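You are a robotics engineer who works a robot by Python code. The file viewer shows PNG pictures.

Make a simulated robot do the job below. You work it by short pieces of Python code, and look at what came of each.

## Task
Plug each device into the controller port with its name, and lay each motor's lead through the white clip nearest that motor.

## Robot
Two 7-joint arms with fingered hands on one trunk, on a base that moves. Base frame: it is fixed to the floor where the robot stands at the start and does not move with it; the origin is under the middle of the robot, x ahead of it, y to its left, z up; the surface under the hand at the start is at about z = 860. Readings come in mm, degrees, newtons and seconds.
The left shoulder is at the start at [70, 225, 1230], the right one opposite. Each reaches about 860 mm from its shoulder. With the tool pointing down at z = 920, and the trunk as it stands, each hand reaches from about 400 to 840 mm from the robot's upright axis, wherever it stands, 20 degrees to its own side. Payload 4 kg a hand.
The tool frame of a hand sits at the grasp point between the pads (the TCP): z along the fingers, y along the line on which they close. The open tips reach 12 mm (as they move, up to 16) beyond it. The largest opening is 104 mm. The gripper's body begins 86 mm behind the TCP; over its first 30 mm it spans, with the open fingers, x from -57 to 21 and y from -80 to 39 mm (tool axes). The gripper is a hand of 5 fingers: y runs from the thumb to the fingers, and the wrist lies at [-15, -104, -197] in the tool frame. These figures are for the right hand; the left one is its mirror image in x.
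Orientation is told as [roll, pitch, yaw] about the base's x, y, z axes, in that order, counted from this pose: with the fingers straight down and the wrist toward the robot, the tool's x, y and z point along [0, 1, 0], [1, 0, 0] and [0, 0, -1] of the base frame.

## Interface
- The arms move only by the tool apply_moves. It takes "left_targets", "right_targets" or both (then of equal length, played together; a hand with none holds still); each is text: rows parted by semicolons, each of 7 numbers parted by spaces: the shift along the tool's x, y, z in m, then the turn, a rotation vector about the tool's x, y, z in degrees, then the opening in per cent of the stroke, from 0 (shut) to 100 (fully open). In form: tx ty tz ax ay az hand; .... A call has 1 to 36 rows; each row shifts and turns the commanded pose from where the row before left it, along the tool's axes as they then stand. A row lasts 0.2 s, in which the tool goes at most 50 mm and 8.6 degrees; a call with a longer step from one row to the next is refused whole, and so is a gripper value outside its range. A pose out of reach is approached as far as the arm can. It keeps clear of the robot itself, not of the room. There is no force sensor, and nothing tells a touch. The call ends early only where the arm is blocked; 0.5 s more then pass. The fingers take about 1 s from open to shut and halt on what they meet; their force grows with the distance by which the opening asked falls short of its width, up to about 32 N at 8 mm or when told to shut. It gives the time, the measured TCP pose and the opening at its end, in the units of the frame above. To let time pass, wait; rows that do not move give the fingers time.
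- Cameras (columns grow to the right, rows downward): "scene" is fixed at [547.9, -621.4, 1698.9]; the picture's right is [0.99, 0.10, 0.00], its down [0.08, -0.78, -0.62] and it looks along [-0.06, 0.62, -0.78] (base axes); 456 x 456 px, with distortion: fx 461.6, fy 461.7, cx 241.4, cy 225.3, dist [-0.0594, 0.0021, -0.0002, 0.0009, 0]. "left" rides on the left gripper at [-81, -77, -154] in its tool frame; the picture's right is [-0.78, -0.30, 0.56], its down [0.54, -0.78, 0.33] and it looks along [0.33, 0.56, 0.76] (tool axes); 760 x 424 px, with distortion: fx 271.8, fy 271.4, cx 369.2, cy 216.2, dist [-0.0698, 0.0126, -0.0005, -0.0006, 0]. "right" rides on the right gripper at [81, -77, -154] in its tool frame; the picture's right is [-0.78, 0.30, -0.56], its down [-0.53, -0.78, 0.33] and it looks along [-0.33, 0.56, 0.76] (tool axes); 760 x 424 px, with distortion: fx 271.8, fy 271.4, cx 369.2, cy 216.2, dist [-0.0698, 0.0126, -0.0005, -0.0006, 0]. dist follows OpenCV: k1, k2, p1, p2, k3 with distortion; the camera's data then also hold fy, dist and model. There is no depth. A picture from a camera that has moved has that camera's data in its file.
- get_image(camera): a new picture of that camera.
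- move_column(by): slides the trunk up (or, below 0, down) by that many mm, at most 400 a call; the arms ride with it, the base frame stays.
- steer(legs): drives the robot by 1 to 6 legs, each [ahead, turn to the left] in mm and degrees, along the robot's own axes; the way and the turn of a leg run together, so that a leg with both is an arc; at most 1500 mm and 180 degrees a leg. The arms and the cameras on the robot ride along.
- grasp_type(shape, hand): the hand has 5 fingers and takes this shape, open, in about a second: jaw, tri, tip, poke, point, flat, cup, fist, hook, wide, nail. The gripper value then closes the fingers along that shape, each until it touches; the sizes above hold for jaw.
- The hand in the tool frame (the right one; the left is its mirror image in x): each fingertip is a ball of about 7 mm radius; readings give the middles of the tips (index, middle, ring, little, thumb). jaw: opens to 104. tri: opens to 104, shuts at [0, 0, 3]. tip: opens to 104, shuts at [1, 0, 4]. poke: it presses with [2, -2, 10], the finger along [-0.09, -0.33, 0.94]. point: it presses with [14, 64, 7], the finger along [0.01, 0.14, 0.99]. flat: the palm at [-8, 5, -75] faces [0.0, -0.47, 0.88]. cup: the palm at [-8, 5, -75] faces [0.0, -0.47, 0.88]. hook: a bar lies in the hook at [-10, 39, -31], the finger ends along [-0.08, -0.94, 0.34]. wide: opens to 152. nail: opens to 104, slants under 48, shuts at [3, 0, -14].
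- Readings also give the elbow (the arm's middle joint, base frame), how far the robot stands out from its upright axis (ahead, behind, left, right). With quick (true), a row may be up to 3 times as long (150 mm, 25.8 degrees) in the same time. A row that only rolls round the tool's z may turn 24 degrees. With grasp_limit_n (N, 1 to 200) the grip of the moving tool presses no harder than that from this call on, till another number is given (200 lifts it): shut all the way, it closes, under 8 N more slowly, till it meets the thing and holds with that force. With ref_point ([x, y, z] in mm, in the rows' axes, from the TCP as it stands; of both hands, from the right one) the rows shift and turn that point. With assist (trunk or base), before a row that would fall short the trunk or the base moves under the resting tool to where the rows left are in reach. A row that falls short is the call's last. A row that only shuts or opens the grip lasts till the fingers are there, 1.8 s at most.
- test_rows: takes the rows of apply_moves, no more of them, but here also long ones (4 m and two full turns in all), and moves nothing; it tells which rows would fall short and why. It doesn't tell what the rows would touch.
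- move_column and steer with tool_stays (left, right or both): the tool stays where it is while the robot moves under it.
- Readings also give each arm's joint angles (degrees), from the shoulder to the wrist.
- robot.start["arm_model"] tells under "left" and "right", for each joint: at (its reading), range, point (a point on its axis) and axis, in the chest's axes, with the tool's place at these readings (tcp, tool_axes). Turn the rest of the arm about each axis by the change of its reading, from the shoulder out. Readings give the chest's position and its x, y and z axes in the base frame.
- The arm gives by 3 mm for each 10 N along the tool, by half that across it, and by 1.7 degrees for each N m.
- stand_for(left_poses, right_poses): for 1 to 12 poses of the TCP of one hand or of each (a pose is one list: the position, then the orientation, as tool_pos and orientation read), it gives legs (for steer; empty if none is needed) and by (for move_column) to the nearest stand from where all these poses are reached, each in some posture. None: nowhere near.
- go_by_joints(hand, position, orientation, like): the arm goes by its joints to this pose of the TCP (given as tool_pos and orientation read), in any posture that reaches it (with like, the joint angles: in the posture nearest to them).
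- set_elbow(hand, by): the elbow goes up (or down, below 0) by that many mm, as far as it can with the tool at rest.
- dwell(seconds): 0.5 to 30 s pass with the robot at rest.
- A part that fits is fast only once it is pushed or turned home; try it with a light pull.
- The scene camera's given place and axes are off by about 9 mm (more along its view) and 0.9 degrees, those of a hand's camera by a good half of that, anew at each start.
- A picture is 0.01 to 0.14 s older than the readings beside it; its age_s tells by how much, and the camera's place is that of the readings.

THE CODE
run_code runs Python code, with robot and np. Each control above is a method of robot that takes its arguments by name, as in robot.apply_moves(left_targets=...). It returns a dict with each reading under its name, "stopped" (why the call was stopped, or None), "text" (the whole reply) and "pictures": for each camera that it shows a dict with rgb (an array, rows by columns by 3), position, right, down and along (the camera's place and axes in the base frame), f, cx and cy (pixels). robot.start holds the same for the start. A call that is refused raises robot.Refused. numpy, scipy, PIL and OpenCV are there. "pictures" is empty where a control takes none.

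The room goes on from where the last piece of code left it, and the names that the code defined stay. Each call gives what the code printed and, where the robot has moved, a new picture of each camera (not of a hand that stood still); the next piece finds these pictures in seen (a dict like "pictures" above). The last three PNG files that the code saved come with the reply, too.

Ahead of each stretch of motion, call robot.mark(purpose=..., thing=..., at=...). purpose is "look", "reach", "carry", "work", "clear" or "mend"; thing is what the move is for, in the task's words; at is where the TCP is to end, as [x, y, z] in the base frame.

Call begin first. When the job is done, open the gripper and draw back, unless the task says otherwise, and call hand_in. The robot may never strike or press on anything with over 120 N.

Request:
begin()

```text
The code runs in /workdir/runs/start0.
time: 0.0
left_tool_pos: [647.5, 226.7, 1054.3]
left_orientation: [0.0, 0.0, 0.0]
left_opening: 103.7
left_shape: jaw
left_fingertips: [[-5.9, 58.1, 3.0], [10.8, 59.8, 4.4], [28.0, 59.6, -0.1], [42.7, 56.8, -18.8], [0.3, -58.6, 1.9]]
left_joint angles: [66.9, 39.4, -51.4, 92.2, 47.4, -84.6, 39.1]
left_elbow: [318.2, 423.4, 1133.7]
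right_tool_pos: [488.3, -69.9, 1152.5]
right_orientation: [0.0, 0.0, 0.0]
right_opening: 103.5
right_shape: jaw
right_fingertips: [[6.7, 57.9, 3.2], [-11.2, 59.2, 4.2], [-27.3, 59.2, -0.8], [-42.9, 56.8, -19.3], [-0.7, -59.1, 1.8]]
right_joint angles: [100.0, 32.8, -78.1, 118.2, -111.5, 97.5, -98.4]
right_elbow: [352.5, -385.2, 1285.7]
trunk travel left (down, up): [-725.0, 215.0]
robot x, y, heading: [1.2, -1.7, -0.2]
stands out: [723.0, 270.0, 504.0, 455.0]
chest position: [-0.7, 0.8, 1228.6]
chest axes: [[1.0, 0.0, -0.0002], [0.0, 1.0, -0.0001], [0.0002, 0.0001, 1.0]]
at 0 s; pictures: scene, right, left
```

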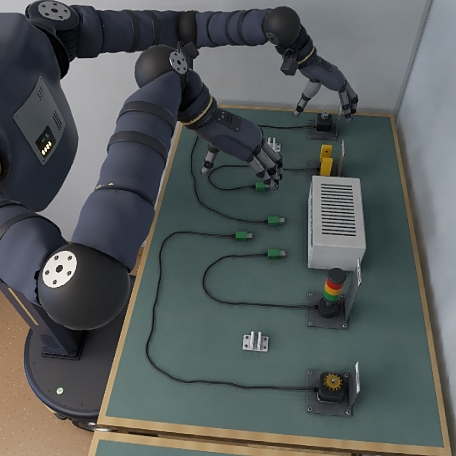

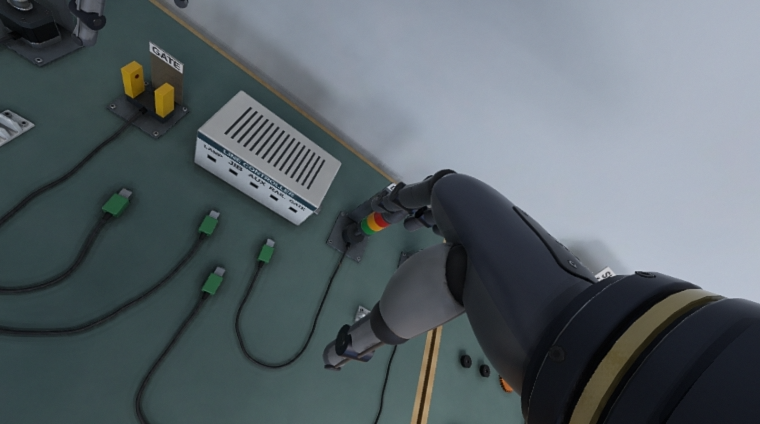

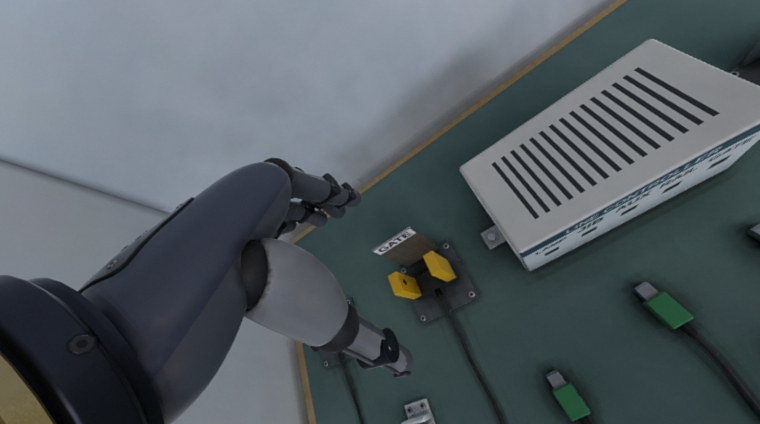

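```python
import cv2, numpy as np
from PIL import Image
S=robot.start
print(S.keys())
for k,v in S['pictures'].items():
    print(k,{a:(b if a!='rgb' else b.shape) for a,b in v.items()})
print(S['arm_model'])
def up(img,name,box=None,s=3):
    if box: img=img[box[1]:box[3],box[0]:box[2]]
    Image.fromarray(cv2.resize(img,None,fx=s,fy=s,interpolation=cv2.INTER_CUBIC)).save(name)
P=S['pictures']
up(P['scene']['rgb'],'a.png',None,3)
up(P['right']['rgb'],'b.png',(0,0,420,424),3)
up(P['left']['rgb'],'c.png',(340,0,760,424),3)
```

```text
dict_keys(['stopped', 'text', 'time', 'left_tool_pos', 'left_orientation', 'left_opening', 'left_shape', 'left_fingertips', 'left_joint angles', 'left_elbow', 'right_tool_pos', 'right_orientation', 'right_opening', 'right_shape', 'right_fingertips', 'right_joint angles', 'right_elbow', 'trunk travel left (down, up)', 'robot x, y, heading', 'stands out', 'chest position', 'chest axes', 'pictures', 'arm_model'])
scene {'position': array([ 547.9, -621.4, 1698.9]), 'right': array([0.9947, 0.1026, 0.    ]), 'down': array([ 0.0803, -0.7791, -0.6217]), 'along': array([-0.0638,  0.6184, -0.7832]), 'f': 461.6, 'cx': 241.4, 'cy': 225.3, 'fy': 461.7, 'dist': array([-0.0594,  0.0021, -0.0002,  0.0009,  0.    ]), 'model': 'radial', 'age_s': 0.058, 'rgb': (456, 456, 3)}
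right {'position': array([ 409. ,   10.9, 1305.3]), 'right': array([ 0.2966, -0.7761,  0.5565]), 'down': array([-0.7773, -0.5348, -0.3315]), 'along': array([ 0.5549, -0.3342, -0.7619]), 'f': 271.8, 'cx': 369.2, 'cy': 216.2, 'fy': 271.4, 'dist': array([-0.0698,  0.0126, -0.0005, -0.0006,  0.    ]), 'model': 'radial', 'age_s': 0.046, 'rgb': (424, 760, 3)}
left {'position': array([ 570.1,  143.6, 1209.7]), 'right': array([-0.2954, -0.7757, -0.5576]), 'down': array([-0.777 ,  0.5348, -0.3323]), 'along': array([ 0.5559,  0.3351, -0.7607]), 'f': 271.8, 'cx': 369.2, 'cy': 216.2, 'fy': 271.4, 'dist': array([-0.0698,  0.0126, -0.0005, -0.0006,  0.    ]), 'model': 'radial', 'age_s': 0.05, 'rgb': (424, 760, 3)}
{'left': {'at': [66.88, 39.41, -51.44, 92.2, 47.36, -84.62, 39.09], 'range': [[-66.0, 170.0], [-23.0, 147.0], [-147.0, 147.0], [2.0, 144.0], [-164.0, 164.0], [-115.0, 115.0], [-172.0, 172.0]], 'point': [[69.7, 154.9, 0.1], [69.7, 224.9, 0.1], [140.1, 287.8, -29.9], [318.3, 422.4, -92.4], [399.8, 372.3, -59.5], [541.8, 239.9, 22.7], [574.9, 239.9, -21.2]], 'axis': [[0.0, -1.0, -0.0001], [0.3924, -0.0001, 0.9198], [-0.7106, -0.6349, 0.3031], [0.0571, -0.4815, -0.8746], [-0.6735, 0.6281, -0.3898], [-0.5035, -0.7758, -0.3803], [-0.6021, -0.0007, 0.7984]], 'slides': [False, False, False, False, False, False, False], 'tcp': [646.3, 225.1, -174.5], 'tool_axes': [[0.0, 1.0, 0.0008], [1.0, 0.0, 0.0003], [0.0003, 0.0008, -1.0]]}, 'right': {'at': [100.01, 32.82, -78.11, 118.21, -111.48, 97.47, -98.4], 'range': [[-66.0, 170.0], [-23.0, 147.0], [-147.0, 147.0], [2.0, 144.0], [-164.0, 164.0], [-115.0, 115.0], [-172.0, 172.0]], 'point': [[69.7, -155.1, 0.1], [69.7, -225.1, 0.1], [151.7, -278.7, 14.5], [352.6, -387.5, 54.2], [375.5, -292.0, 78.6], [383.4, -85.2, 118.8], [416.5, -85.2, 74.9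]], 'axis': [[0.0, -1.0, -0.0001], [0.174, 0.0001, -0.9847], [0.8276, -0.542, 0.1462], [-0.2803, -0.1732, 0.9442], [0.0375, 0.9809, 0.1911], [-0.7899, 0.1462, -0.5955], [0.602, 0.0001, -0.7985]], 'slides': [False, False, False, False, False, False, False], 'tcp': [487.9, -70.2, -78.4], 'tool_axes': [[0.0, 1.0, 0.0001], [1.0, 0.0, 0.0003], [0.0003, 0.0001, -1.0]]}}
at 0 s; pictures: a.png, b.png, c.png
```

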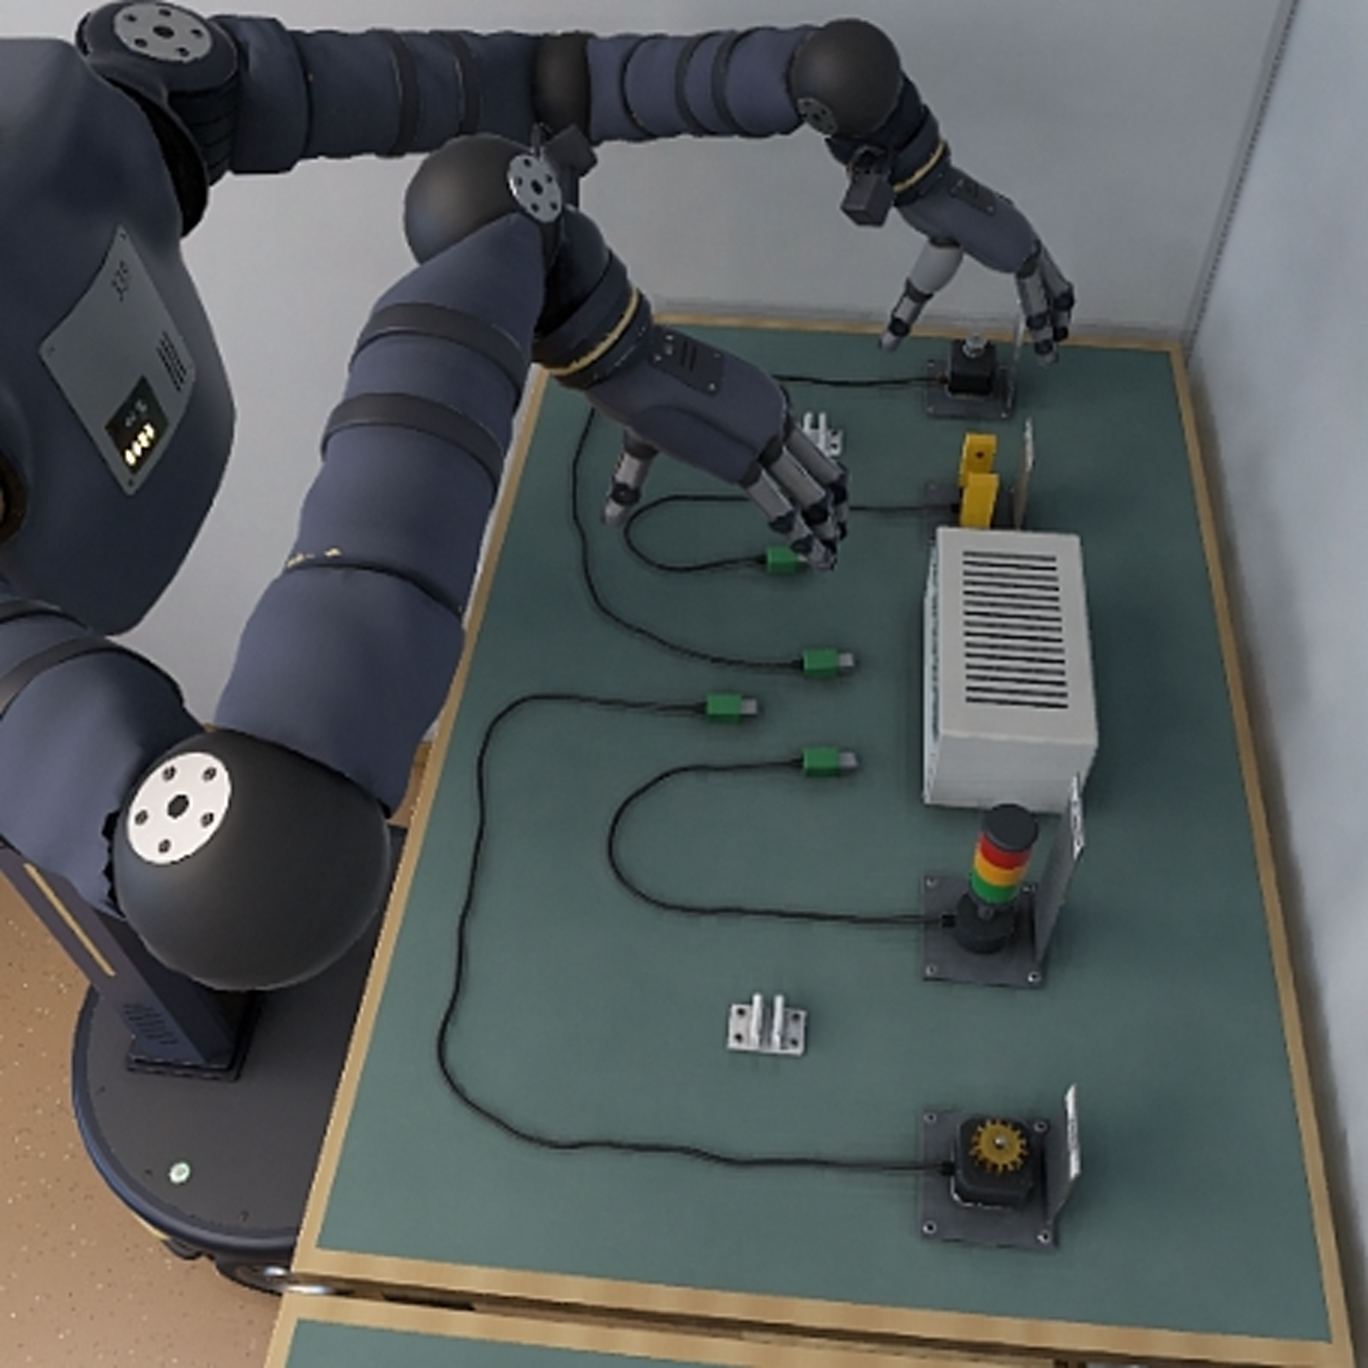

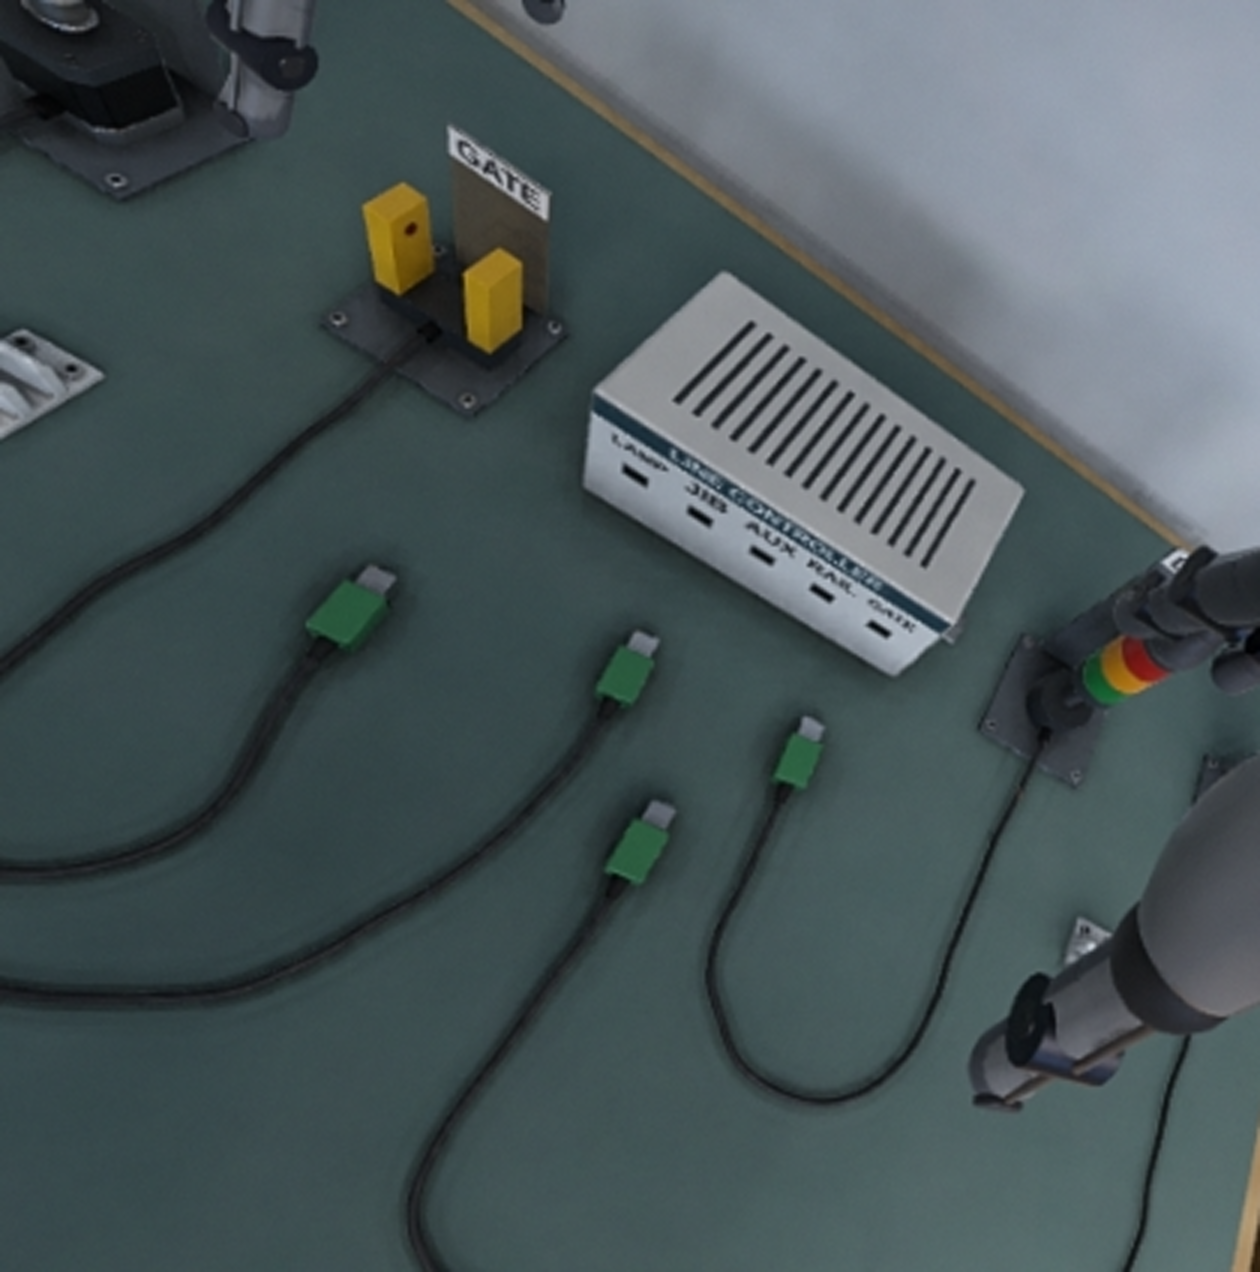

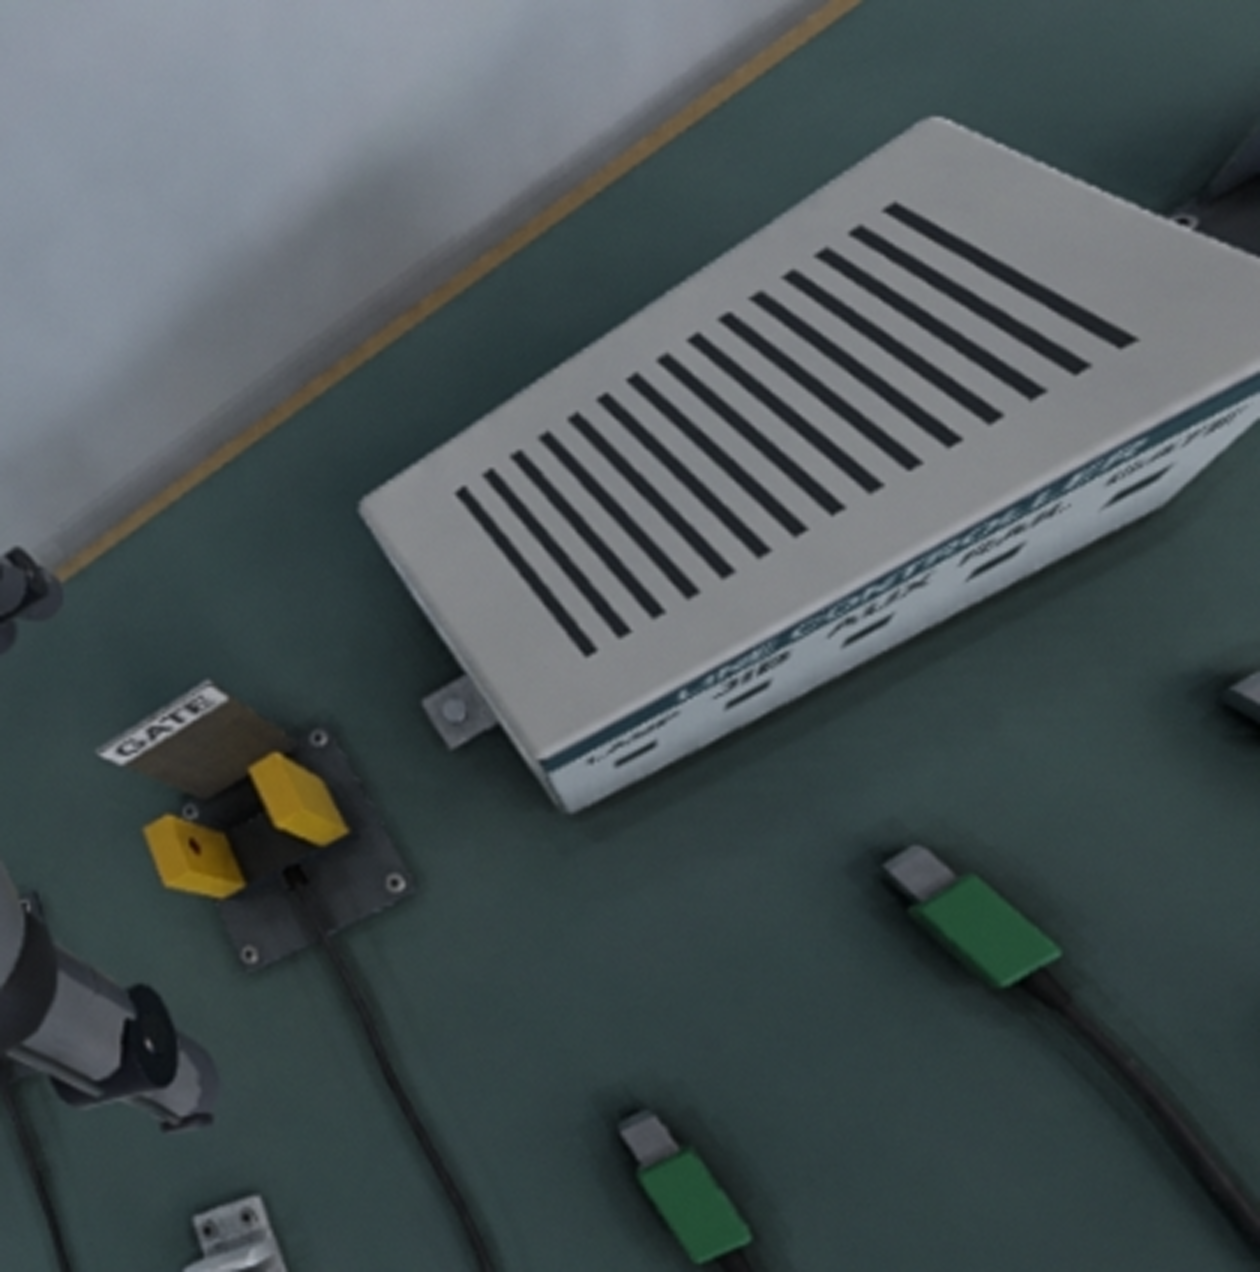

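```python
from scipy.spatial.transform import Rotation as Rot
from scipy.optimize import least_squares
def K(c): return np.array([[c['f'],0,c['cx']],[0,c['fy'],c['cy']],[0,0,1.]])
def Rc(c):
    R=np.array([c['right'],c['down'],c['along']],float)
    u,s,vt=np.linalg.svd(R); return u@vt
def proj(c,X):
    X=np.atleast_2d(np.array(X,float))
    q=(X-c['position'])@Rc(c).T
    x=q[:,0]/q[:,2]; y=q[:,1]/q[:,2]
    k1,k2,p1,p2,k3=c['dist']; r2=x*x+y*y
    d=1+k1*r2+k2*r2**2+k3*r2**3
    xd=x*d+2*p1*x*y+p2*(r2+2*x*x); yd=y*d+p1*(r2+2*y*y)+2*p2*x*y
    o=np.stack([c['f']*xd+c['cx'],c['fy']*yd+c['cy']],1)
    o[q[:,2]<=0]=-1e4
    return o
def ray(c,uv):
    uv=np.array(uv,float).reshape(-1,1,2)
    n=cv2.undistortPointsIter(uv,K(c),np.array(c['dist']),None,None,(cv2.TERM_CRITERIA_COUNT|cv2.TERM_CRITERIA_EPS,50,1e-9)).reshape(-1,2)
    d=np.c_[n,np.ones(len(n))]@Rc(c)
    return d/np.linalg.norm(d,axis=1,keepdims=True)
def hit(c,uv,val,ax=2):
    d=ray(c,uv); t=(val-c['position'][ax])/d[:,ax]
    return c['position']+d*t[:,None]
def tri(obs):
    A=np.zeros((3,3));b=np.zeros(3)
    for c,uv in obs:
        d=ray(c,uv)[0]; M=np.eye(3)-np.outer(d,d); A+=M;b+=M@c['position']
    X=np.linalg.solve(A,b)
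    return X,[np.round(proj(c,X)[0]-uv,1) for c,uv in obs]
def ortho(c,xr,yr,z,s=1.5,grid=50):
    # picture: up=+x, left=+y
    xs=np.arange(xr[1],xr[0],-1/s); ys=np.arange(yr[1],yr[0],-1/s)
    Y,X=np.meshgrid(ys,xs)
    uv=proj(c,np.stack([X.ravel(),Y.ravel(),np.full(X.size,z)],1)).astype(np.float32)
    im=cv2.remap(c['rgb'],uv[:,0].reshape(X.shape),uv[:,1].reshape(X.shape),cv2.INTER_CUBIC)
    im=np.ascontiguousarray(im)
    if grid:
        ov=im.copy()
        for x in np.arange(np.ceil(xr[0]/grid)*grid,xr[1],grid):
            r=int(round((xr[1]-x)*s)); cv2.line(ov,(0,r),(im.shape[1],r),(255,255,0),1); cv2.putText(im,str(int(x)),(2,r-2),0,0.4,(255,255,0),1);cv2.putText(ov,str(int(x)),(2,r-2),0,0.4,(255,255,0),1)
        for y in np.arange(np.ceil(yr[0]/grid)*grid,yr[1],grid):
            r=int(round((yr[1]-y)*s)); cv2.line(ov,(r,0),(r,im.shape[0]),(255,255,0),1); cv2.putText(im,str(int(y)),(r+2,12),0,0.4,(255,255,0),1);cv2.putText(ov,str(int(y)),(r+2,12),0,0.4,(255,255,0),1)
        im=cv2.addWeighted(im,0.8,ov,0.2,0)
    return im
def save(im,n): Image.fromarray(im).save(n)
P0=P
save(ortho(P['scene'],(250,900),(-500,600),860,1.3),'a.png')
save(ortho(P['right'],(250,900),(-500,600),860,1.3),'b.png')
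save(ortho(P['left'],(250,900),(-500,600),860,1.3),'c.png')
```

```text
at 0 s; pictures: a.png, b.png, c.png
```

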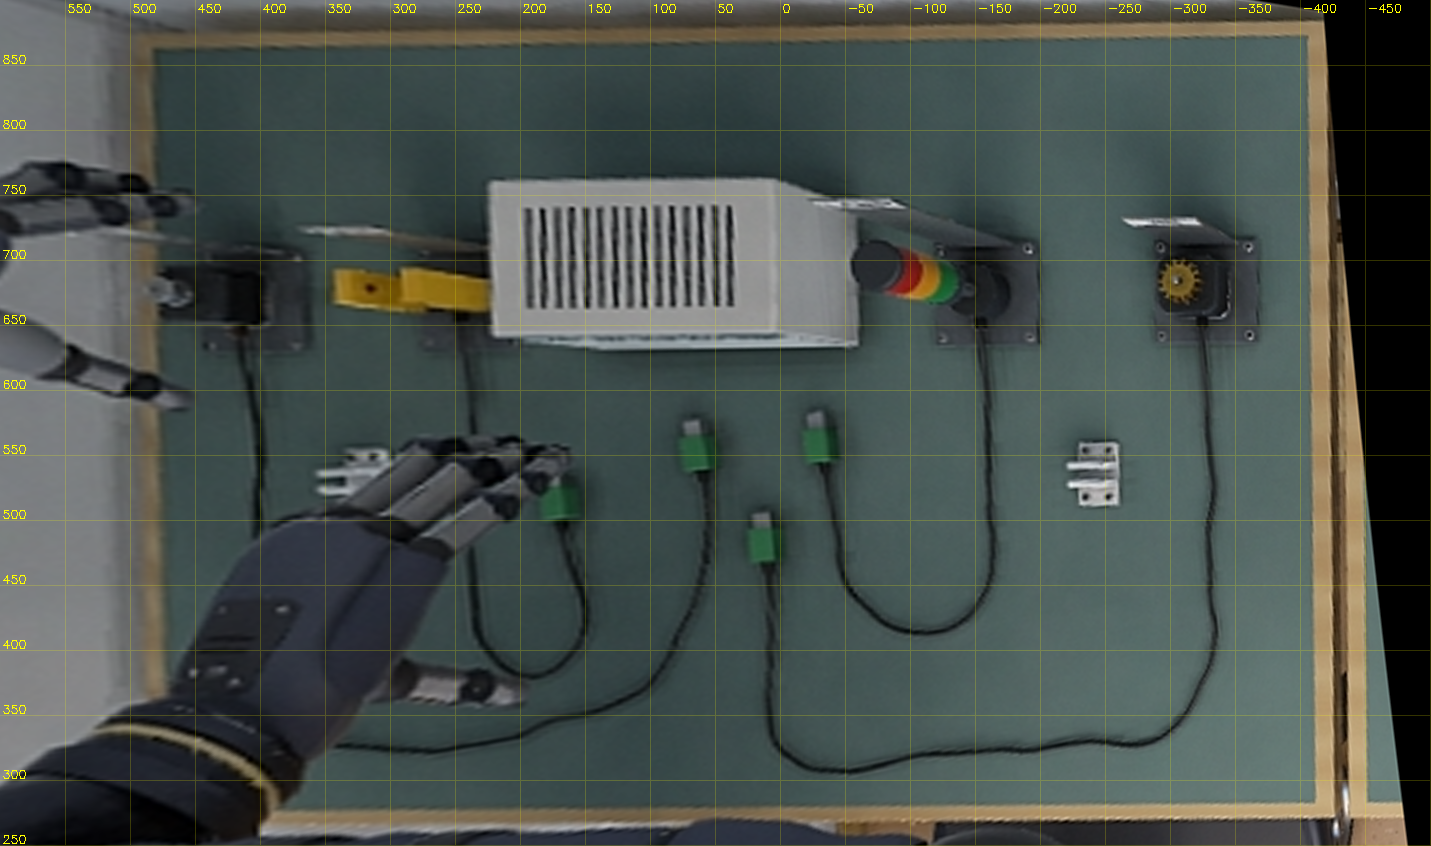

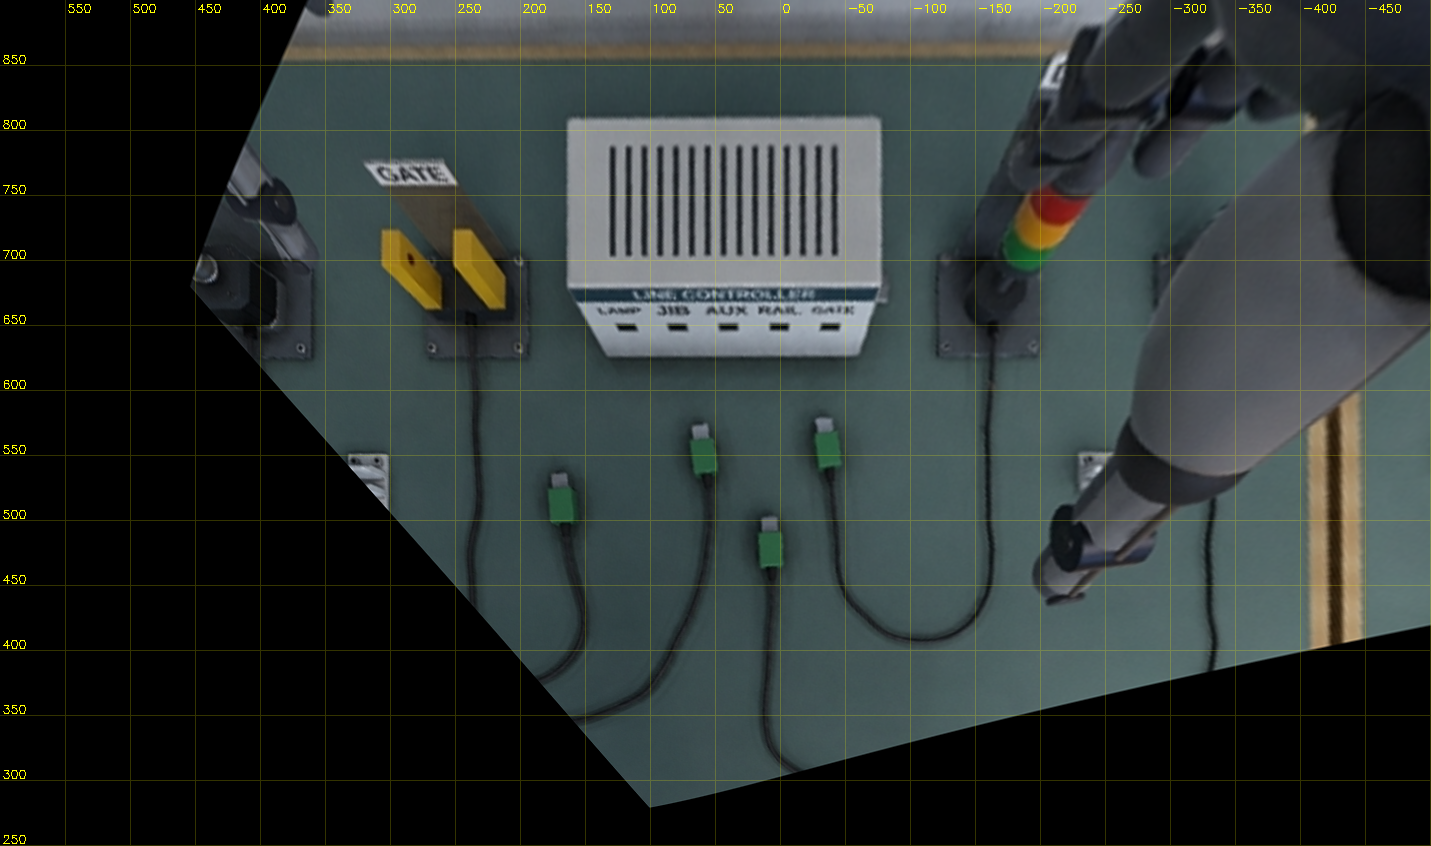

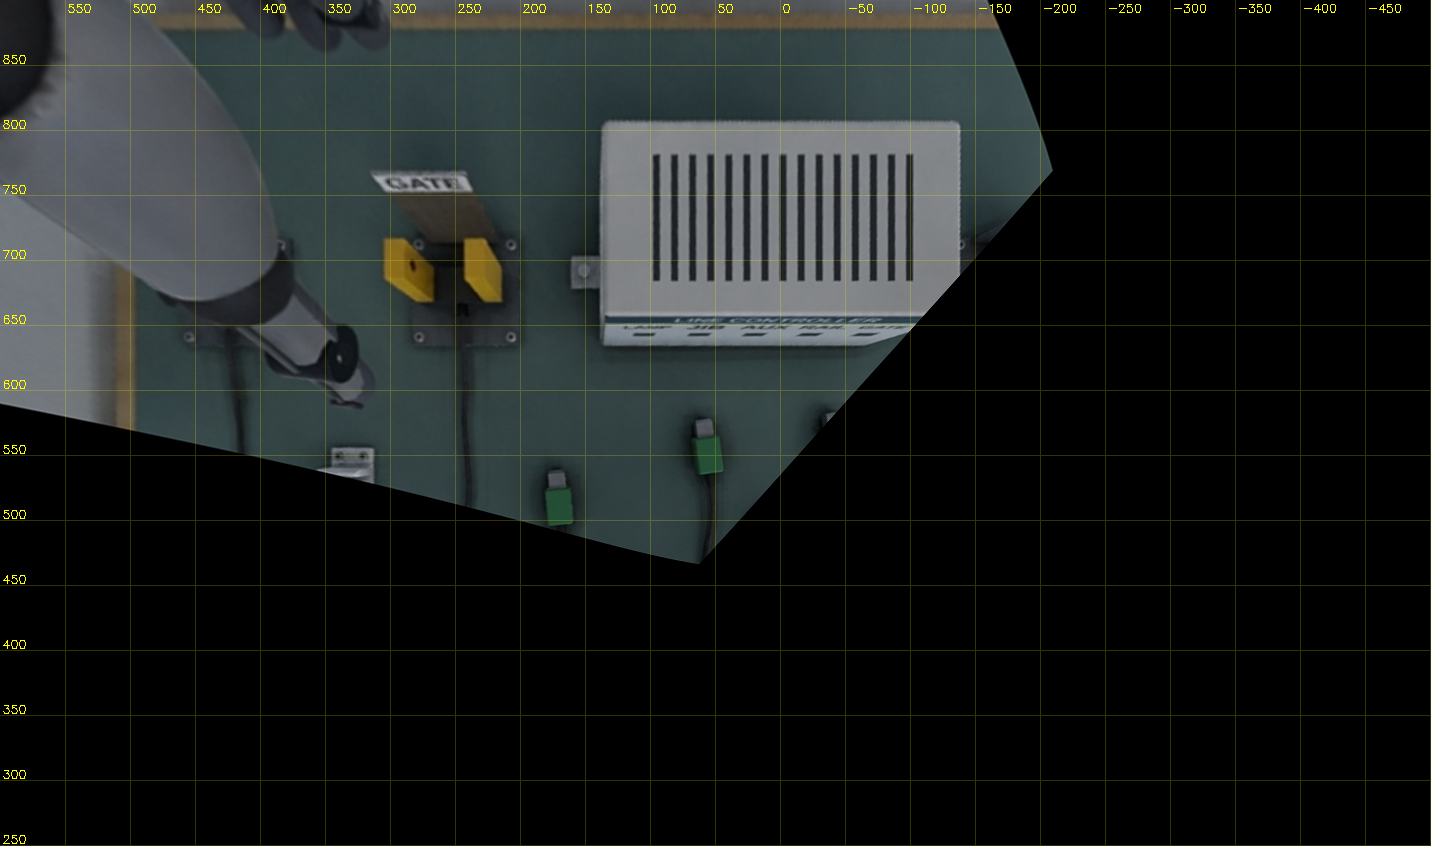

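```python
def crop(c,box,s): 
    return cv2.resize(c['rgb'][box[1]:box[3],box[0]:box[2]],None,fx=s,fy=s,interpolation=cv2.INTER_CUBIC)
def tile(ims,cols):
    h=max(i.shape[0] for i in ims); w=max(i.shape[1] for i in ims)
    rows=(len(ims)+cols-1)//cols
    o=np.zeros((rows*h,cols*w,3),np.uint8)
    for k,i in enumerate(ims): o[(k//cols)*h:(k//cols)*h+i.shape[0],(k%cols)*w:(k%cols)*w+i.shape[1]]=i
    return o
def plane(c,O,U,V,ur,vr,s):
    us=np.arange(ur[0],ur[1],1/s); vs=np.arange(vr[0],vr[1],1/s)
    A,B=np.meshgrid(us,vs)
    X=np.array(O,float)+A.reshape(-1,1)*np.array(U,float)+B.reshape(-1,1)*np.array(V,float)
    uv=proj(c,X).astype(np.float32)
    return cv2.remap(c['rgb'],uv[:,0].reshape(A.shape),uv[:,1].reshape(A.shape),cv2.INTER_CUBIC)
sc=P['scene']
save(tile([crop(sc,(235,320,280,360),10),crop(sc,(255,128,300,168),10),crop(P['right'],(0,100,45,150),9),crop(P['left'],(390,384,445,424),9),crop(sc,(335,355,380,400),9),crop(sc,(230,225,295,265),8)],3),'a.png')
save(tile([plane(P['right'],(630,0,0),(0,-1,0),(0,0,-1),(-150,80),(-960,-845),5),plane(P['left'],(634,0,0),(0,-1,0),(0,0,-1),(-150,80),(-960,-845),5)],1),'b.png')
save(tile([plane(sc,(716,0,0),(0,-1,0),(0,0,-1),(250,400),(-1020,-860),4),plane(sc,(716,0,0),(0,-1,0),(0,0,-1),(80,230),(-1060,-900),4)],2),'c.png')
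```

```text
at 0 s; pictures: a.png, b.png, c.png
```

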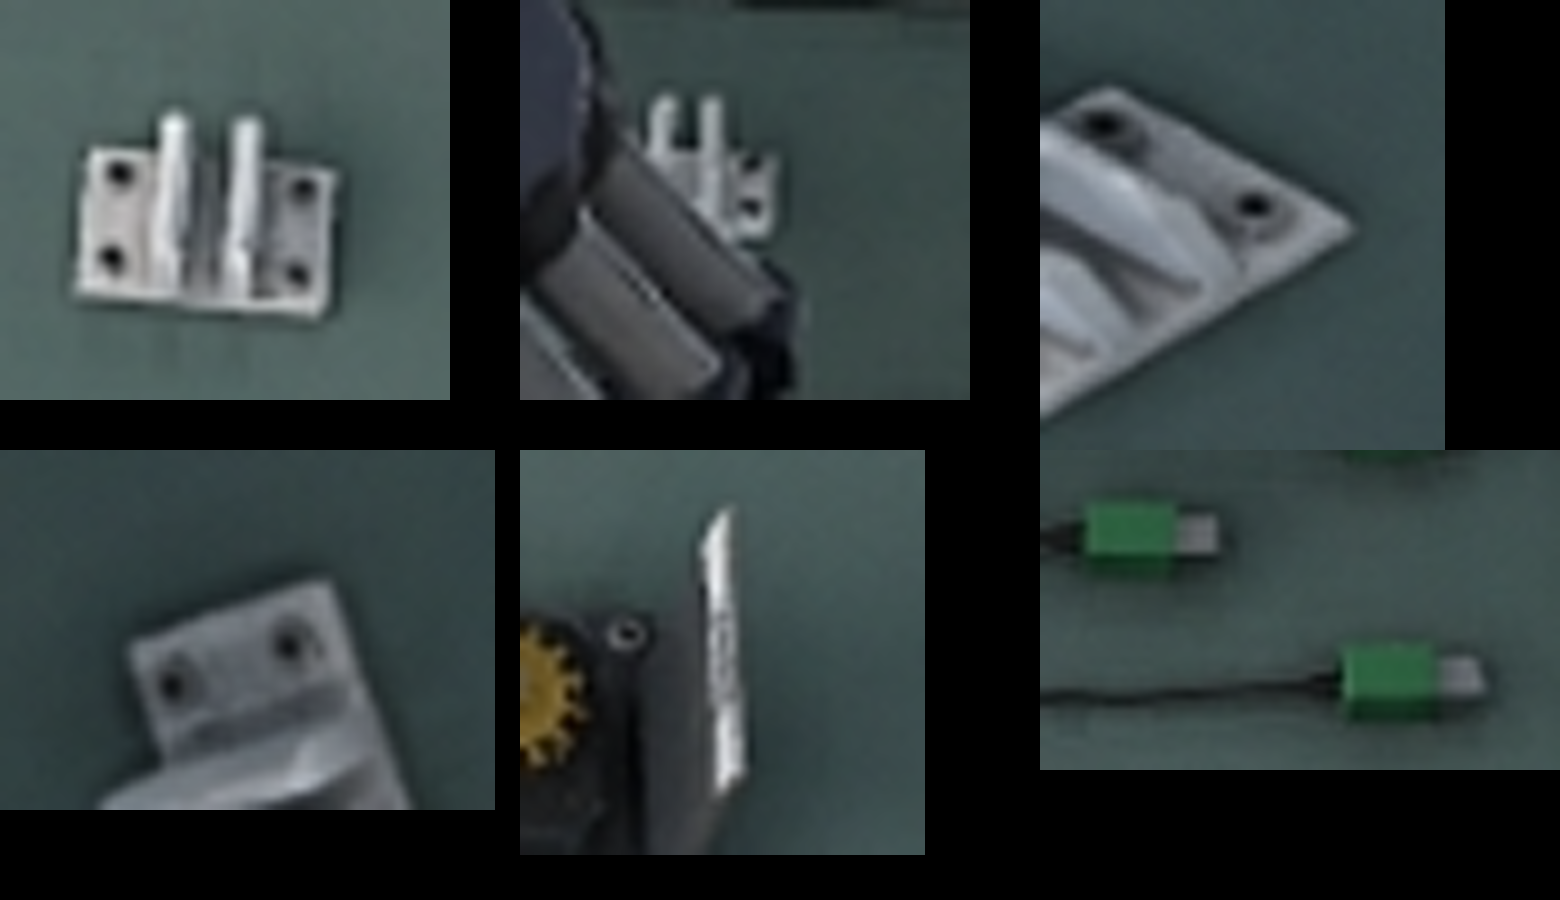

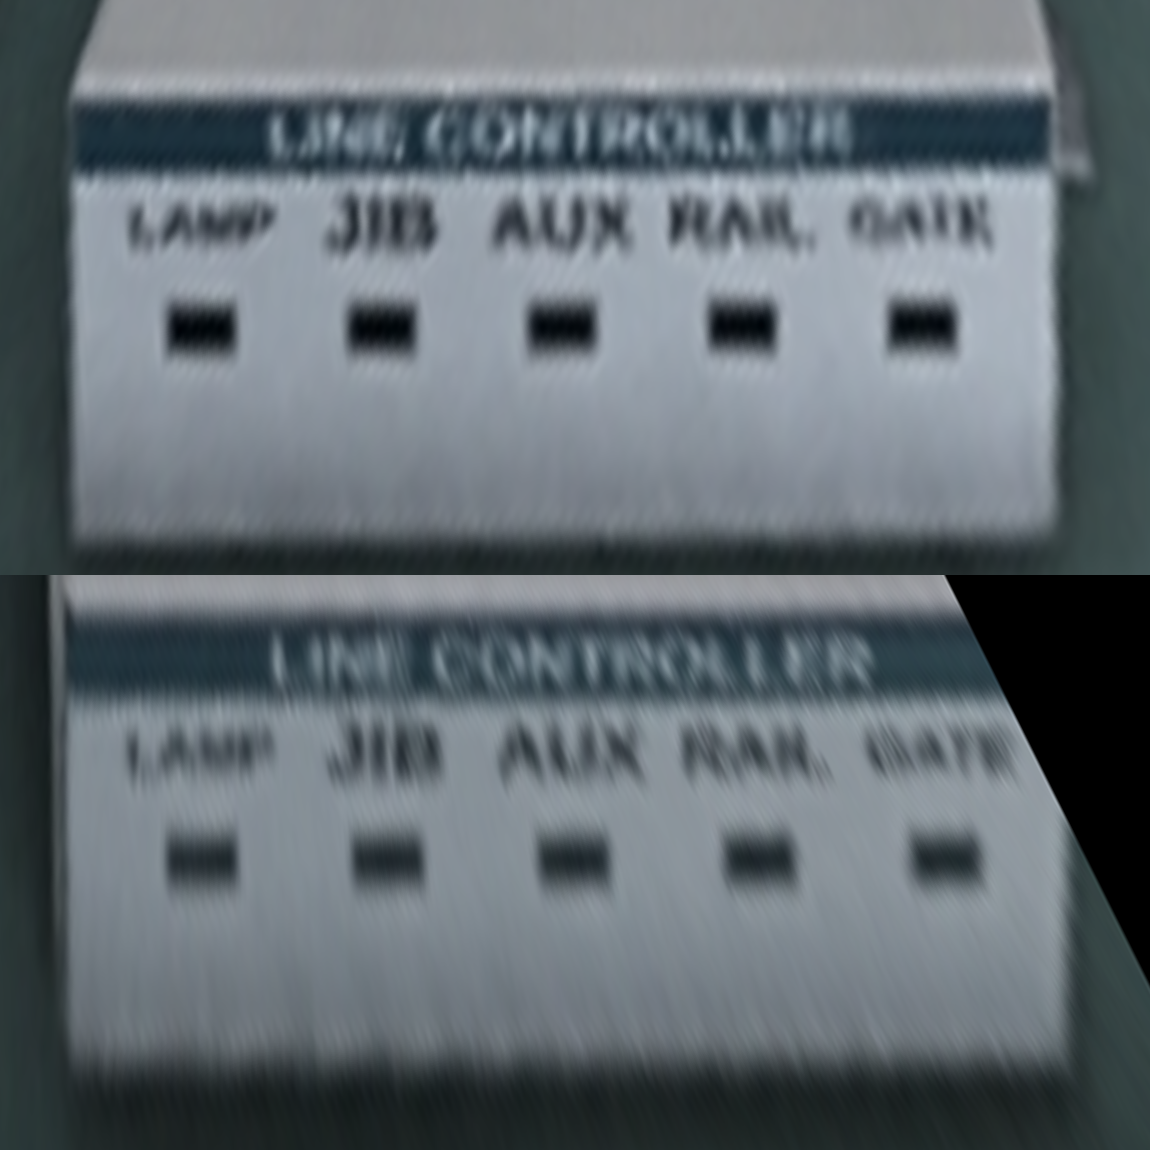

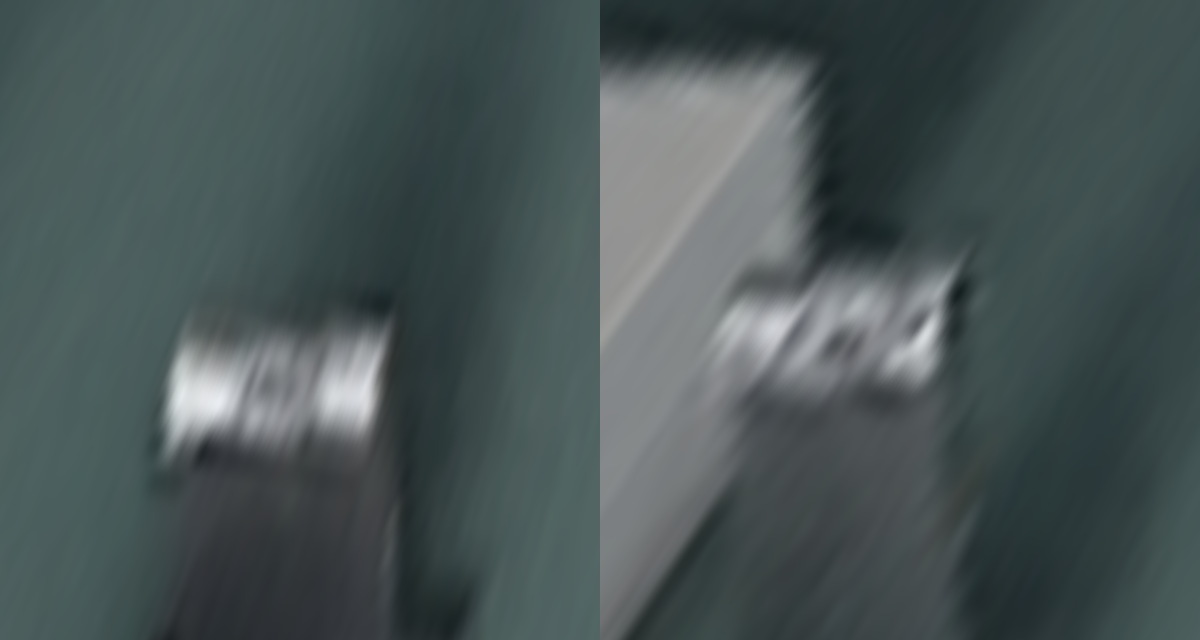

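```python
R0=np.array([[0,1,0],[1,0,0],[0,0,-1.]]).T
def Rm(rpy): return Rot.from_euler('xyz',rpy,degrees=True).as_matrix()@R0
def rpy(R): return Rot.from_matrix(R@R0.T).as_euler('xyz',degrees=True)
def Ry(a): return Rot.from_euler('y',a,degrees=True).as_matrix()
def Rz(a): return Rot.from_euler('z',a,degrees=True).as_matrix()
def Rx(a): return Rot.from_euler('x',a,degrees=True).as_matrix()
def Rgrip(hand,th,yaw=0):
    # index leading along +x, fingers tilted forward by th
    return Rz(yaw)@Ry(-th)@Rz(90 if hand=='left' else -90)@R0
AM=S['arm_model']
def fk(hand,q,chest=(0,0,1230)):
    m=AM[hand]; R=np.eye(3); t=np.zeros(3); pts=[]
    for i in range(7):
        a=np.array(m['axis'][i]); p=np.array(m['point'][i])
        pts.append(R@p+t)
        Ri=Rot.from_rotvec(a/np.linalg.norm(a)*np.radians(q[i]-m['at'][i])).as_matrix()
        t=t+R@(p-Ri@p); R=R@Ri
    return R@np.array(m['tcp'])+t+chest, R@np.array(m['tool_axes']).T, np.array(pts)+chest
def ik(hand,p,R,q0,chest=(0,0,1230),w=0.02):
    rg=np.array(AM[hand]['range'])
    def f(q):
        a,B,_=fk(hand,q,chest)
        return np.r_[a-p,Rot.from_matrix(B@R.T).as_rotvec()*300,w*(q-q0)]
    r=least_squares(f,np.clip(q0,rg[:,0]+1,rg[:,1]-1),bounds=(rg[:,0],rg[:,1]))
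    return r.x,np.linalg.norm(r.fun[:6])
CMD={'left':[np.array([646.5,225.3,1055.2]),Rm([0,0,0]),100.],'right':[np.array([488.,-70.1,1151.8]),Rm([0,0,0]),100.]}
def mkrows(start,poses):
    p,R=start[0].copy(),start[1].copy(); rows=[]
    for (p2,R2,g) in poses:
        t=R.T@(np.array(p2)-p)/1000; rv=Rot.from_matrix(R.T@R2).as_rotvec(degrees=True)
        rows.append("%.6f %.6f %.6f %.4f %.4f %.4f %.1f"%(*t,*rv,g)); p,R=np.array(p2,float),R2
    return "; ".join(rows)
def line(a,b,step=40,ang=7.5,n=None,ease=False):
    d=np.linalg.norm(np.array(b[0])-a[0]); rv=Rot.from_matrix(a[1].T@b[1]).as_rotvec(degrees=True)
    if n is None: n=int(max(1,np.ceil(d/step),np.ceil(np.linalg.norm(rv)/ang)))
    out=[]
    for i in range(1,n+1):
        s=i/n
        if ease: s=0.5*s+0.5*(3*s*s-2*s**3)
        out.append([a[0]+(np.array(b[0],float)-a[0])*s,a[1]@Rot.from_rotvec(rv*s,degrees=True).as_matrix(),a[2]+(b[2]-a[2])*s])
    return out
for hand,pts in (('left',[(550,60,868),(615,2,900),(511,168,868),(615,-34,900),(553,-35,868),(478,8,868)]),('right',[(478,8,868),(615,74,900),(553,-35,868),(615,110,900),(511,168,868)])):
  for th in (15,25):
    q=np.array(AM[hand]['at']); cur=CMD[hand]
    for pt in pts:
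        tg=[np.array(pt,float),Rgrip(hand,th),40]
        for x in line(cur,tg,80,15): q,e=ik(hand,x[0],x[1],q)
        cur=tg
        print(hand,th,pt,q.round(),round(e,1),fk(hand,q)[2][3].round(),fk(hand,q)[2][5].round())
for hand,pts in (('left',[(550,60,868),(615,2,900),(511,168,868),(615,-34,900)]),('right',[(478,8,868),(615,74,900),(553,-35,868),(615,110,900)])):
    ps=[[np.array(p,float),Rgrip(hand,22),40] for p in pts]
    r=robot.test_rows(**{hand+'_targets':mkrows(CMD[hand],ps)})
    print(r['text'])
```

```text
left 15 (550, 60, 868) [  66.    6.  -88.   77.   42. -115.  163.] 0.0 [ 371.  242. 1095.] [ 485.  -44. 1055.]
left 15 (615, 2, 900) [  72.   -9.  -87.   49.   42. -108.  151.] 0.0 [ 377.  152. 1131.] [ 550. -102. 1087.]
left 15 (511, 168, 868) [  65.   26.  -90.   99.   43. -115.  166.] 0.0 [ 346.  354. 1102.] [ 446.   64. 1055.]
left 15 (615, -34, 900) [  73.  -18.  -89.   38.   44. -105.  150.] 0.0 [ 365.  105. 1141.] [ 550. -138. 1087.]
left 15 (553, -35, 868) [  68.  -11.  -90.   57.   44. -112.  162.] 0.0 [ 365.  141. 1108.] [ 488. -139. 1055.]
left 15 (478, 8, 868) [  68.    0.  -96.   80.   52. -115.  172.] 26.4 [ 376.  208. 1106.] [ 434.  -92. 1051.]
left 25 (550, 60, 868) [  29.   -9.  -41.   83.  -34. -115.  125.] 0.0 [239. 163. 953.] [ 453.  -44. 1040.]
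left 25 (615, 2, 900) [  43.  -19.  -38.   59.  -32. -109.  128.] 0.0 [ 292.  104. 1018.] [ 518. -102. 1072.]
left 25 (511, 168, 868) [  18.    4.  -34.  104.  -33. -115.  115.] 0.0 [187. 240. 921.] [ 414.   64. 1040.]
left 25 (615, -34, 900) [  48.  -23.  -42.   49.  -26. -109.  134.] 0.0 [ 303.   84. 1043.] [ 518. -138. 1072.]
left 25 (553, -35, 868) [  37.  -20.  -48.   64.  -29. -115.  136.] 0.0 [264. 100. 994.] [ 456. -139. 1040.]
left 25 (478, 8, 868) [  15.  -20.  -40.   89.  -53. -115.  120.] 0.0 [165. 102. 938.] [ 381.  -96. 1040.]
right 15 (478, 8, 868) [  72.   -3. -101.   81. -121.  115.    1.] 0.0 [ 381. -188. 1126.] [ 412.  112. 1055.]
right 15 (615, 74, 900) [  73.  -23.  -90.   32. -135.  103.  -30.] 13.8 [ 353.  -78. 1145.] [ 539.  165. 1090.]
right 15 (553, -35, 868) [  68.    2.  -91.   72. -135.  113.  -16.] 0.0 [ 376. -216. 1106.] [ 487.   69. 1055.]
right 15 (615, 110, 900) [  73.  -23.  -90.   36. -135.  103.  -28.] 37.0 [ 353.  -78. 1146.] [ 524.  177. 1095.]
right 15 (511, 168, 868) [  65.  -23.  -90.   52. -137.  112.  -13.] 47.7 [ 339.  -78. 1107.] [ 427.  217. 1066.]
right 25 (478, 8, 868) [  72.   -3. -105.   86. -127.  115.   10.] 0.0 [ 380. -187. 1123.] [ 381.  112. 1040.]
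right 25 (615, 74, 900) [  71.  -23.  -91.   36. -143.  103.  -22.] 1.6 [ 349.  -78. 1133.] [ 517.  177. 1073.]
right 25 (553, -35, 868) [  65.    3.  -92.   78. -144.  114.   -9.] 0.0 [ 370. -225. 1092.] [ 456.   69. 1040.]
right 25 (615, 110, 900) [  71.  -23.  -90.   39. -144.  103.  -20.] 25.7 [ 349.  -78. 1132.] [ 502.  187. 1078.]
right 25 (511, 168, 868) [  61.  -23.  -90.   56. -148.  113.   -8.] 42.6 [ 330.  -78. 1089.] [ 400.  222. 1050.]
every row is in reach
left fingertips at the last pose, as now bent (base frame): [[622.0, 24.0, 899.0], [606.0, 25.0, 892.0], [589.0, 26.0, 889.0], [568.0, 23.0, 901.0], [616.0, -93.0, 898.0]]
right hand would fall short: row 2, 4 (row 2: the arm would meet the robot's body; short by 15.0 mm and 0.0 degrees; no clear posture reaches the last pose from here; it does with the tool turned by [28.0, 0.0, 11.0] degrees about the base axes; with assist the robot looks for a place from which the rows are in reach)
right fingertips at the last pose, as now bent (base frame): [[622.0, 52.0, 899.0], [606.0, 51.0, 892.0], [589.0, 51.0, 889.0], [568.0, 53.0, 901.0], [616.0, 169.0, 898.0]]
at 0 s; pictures: scene
```

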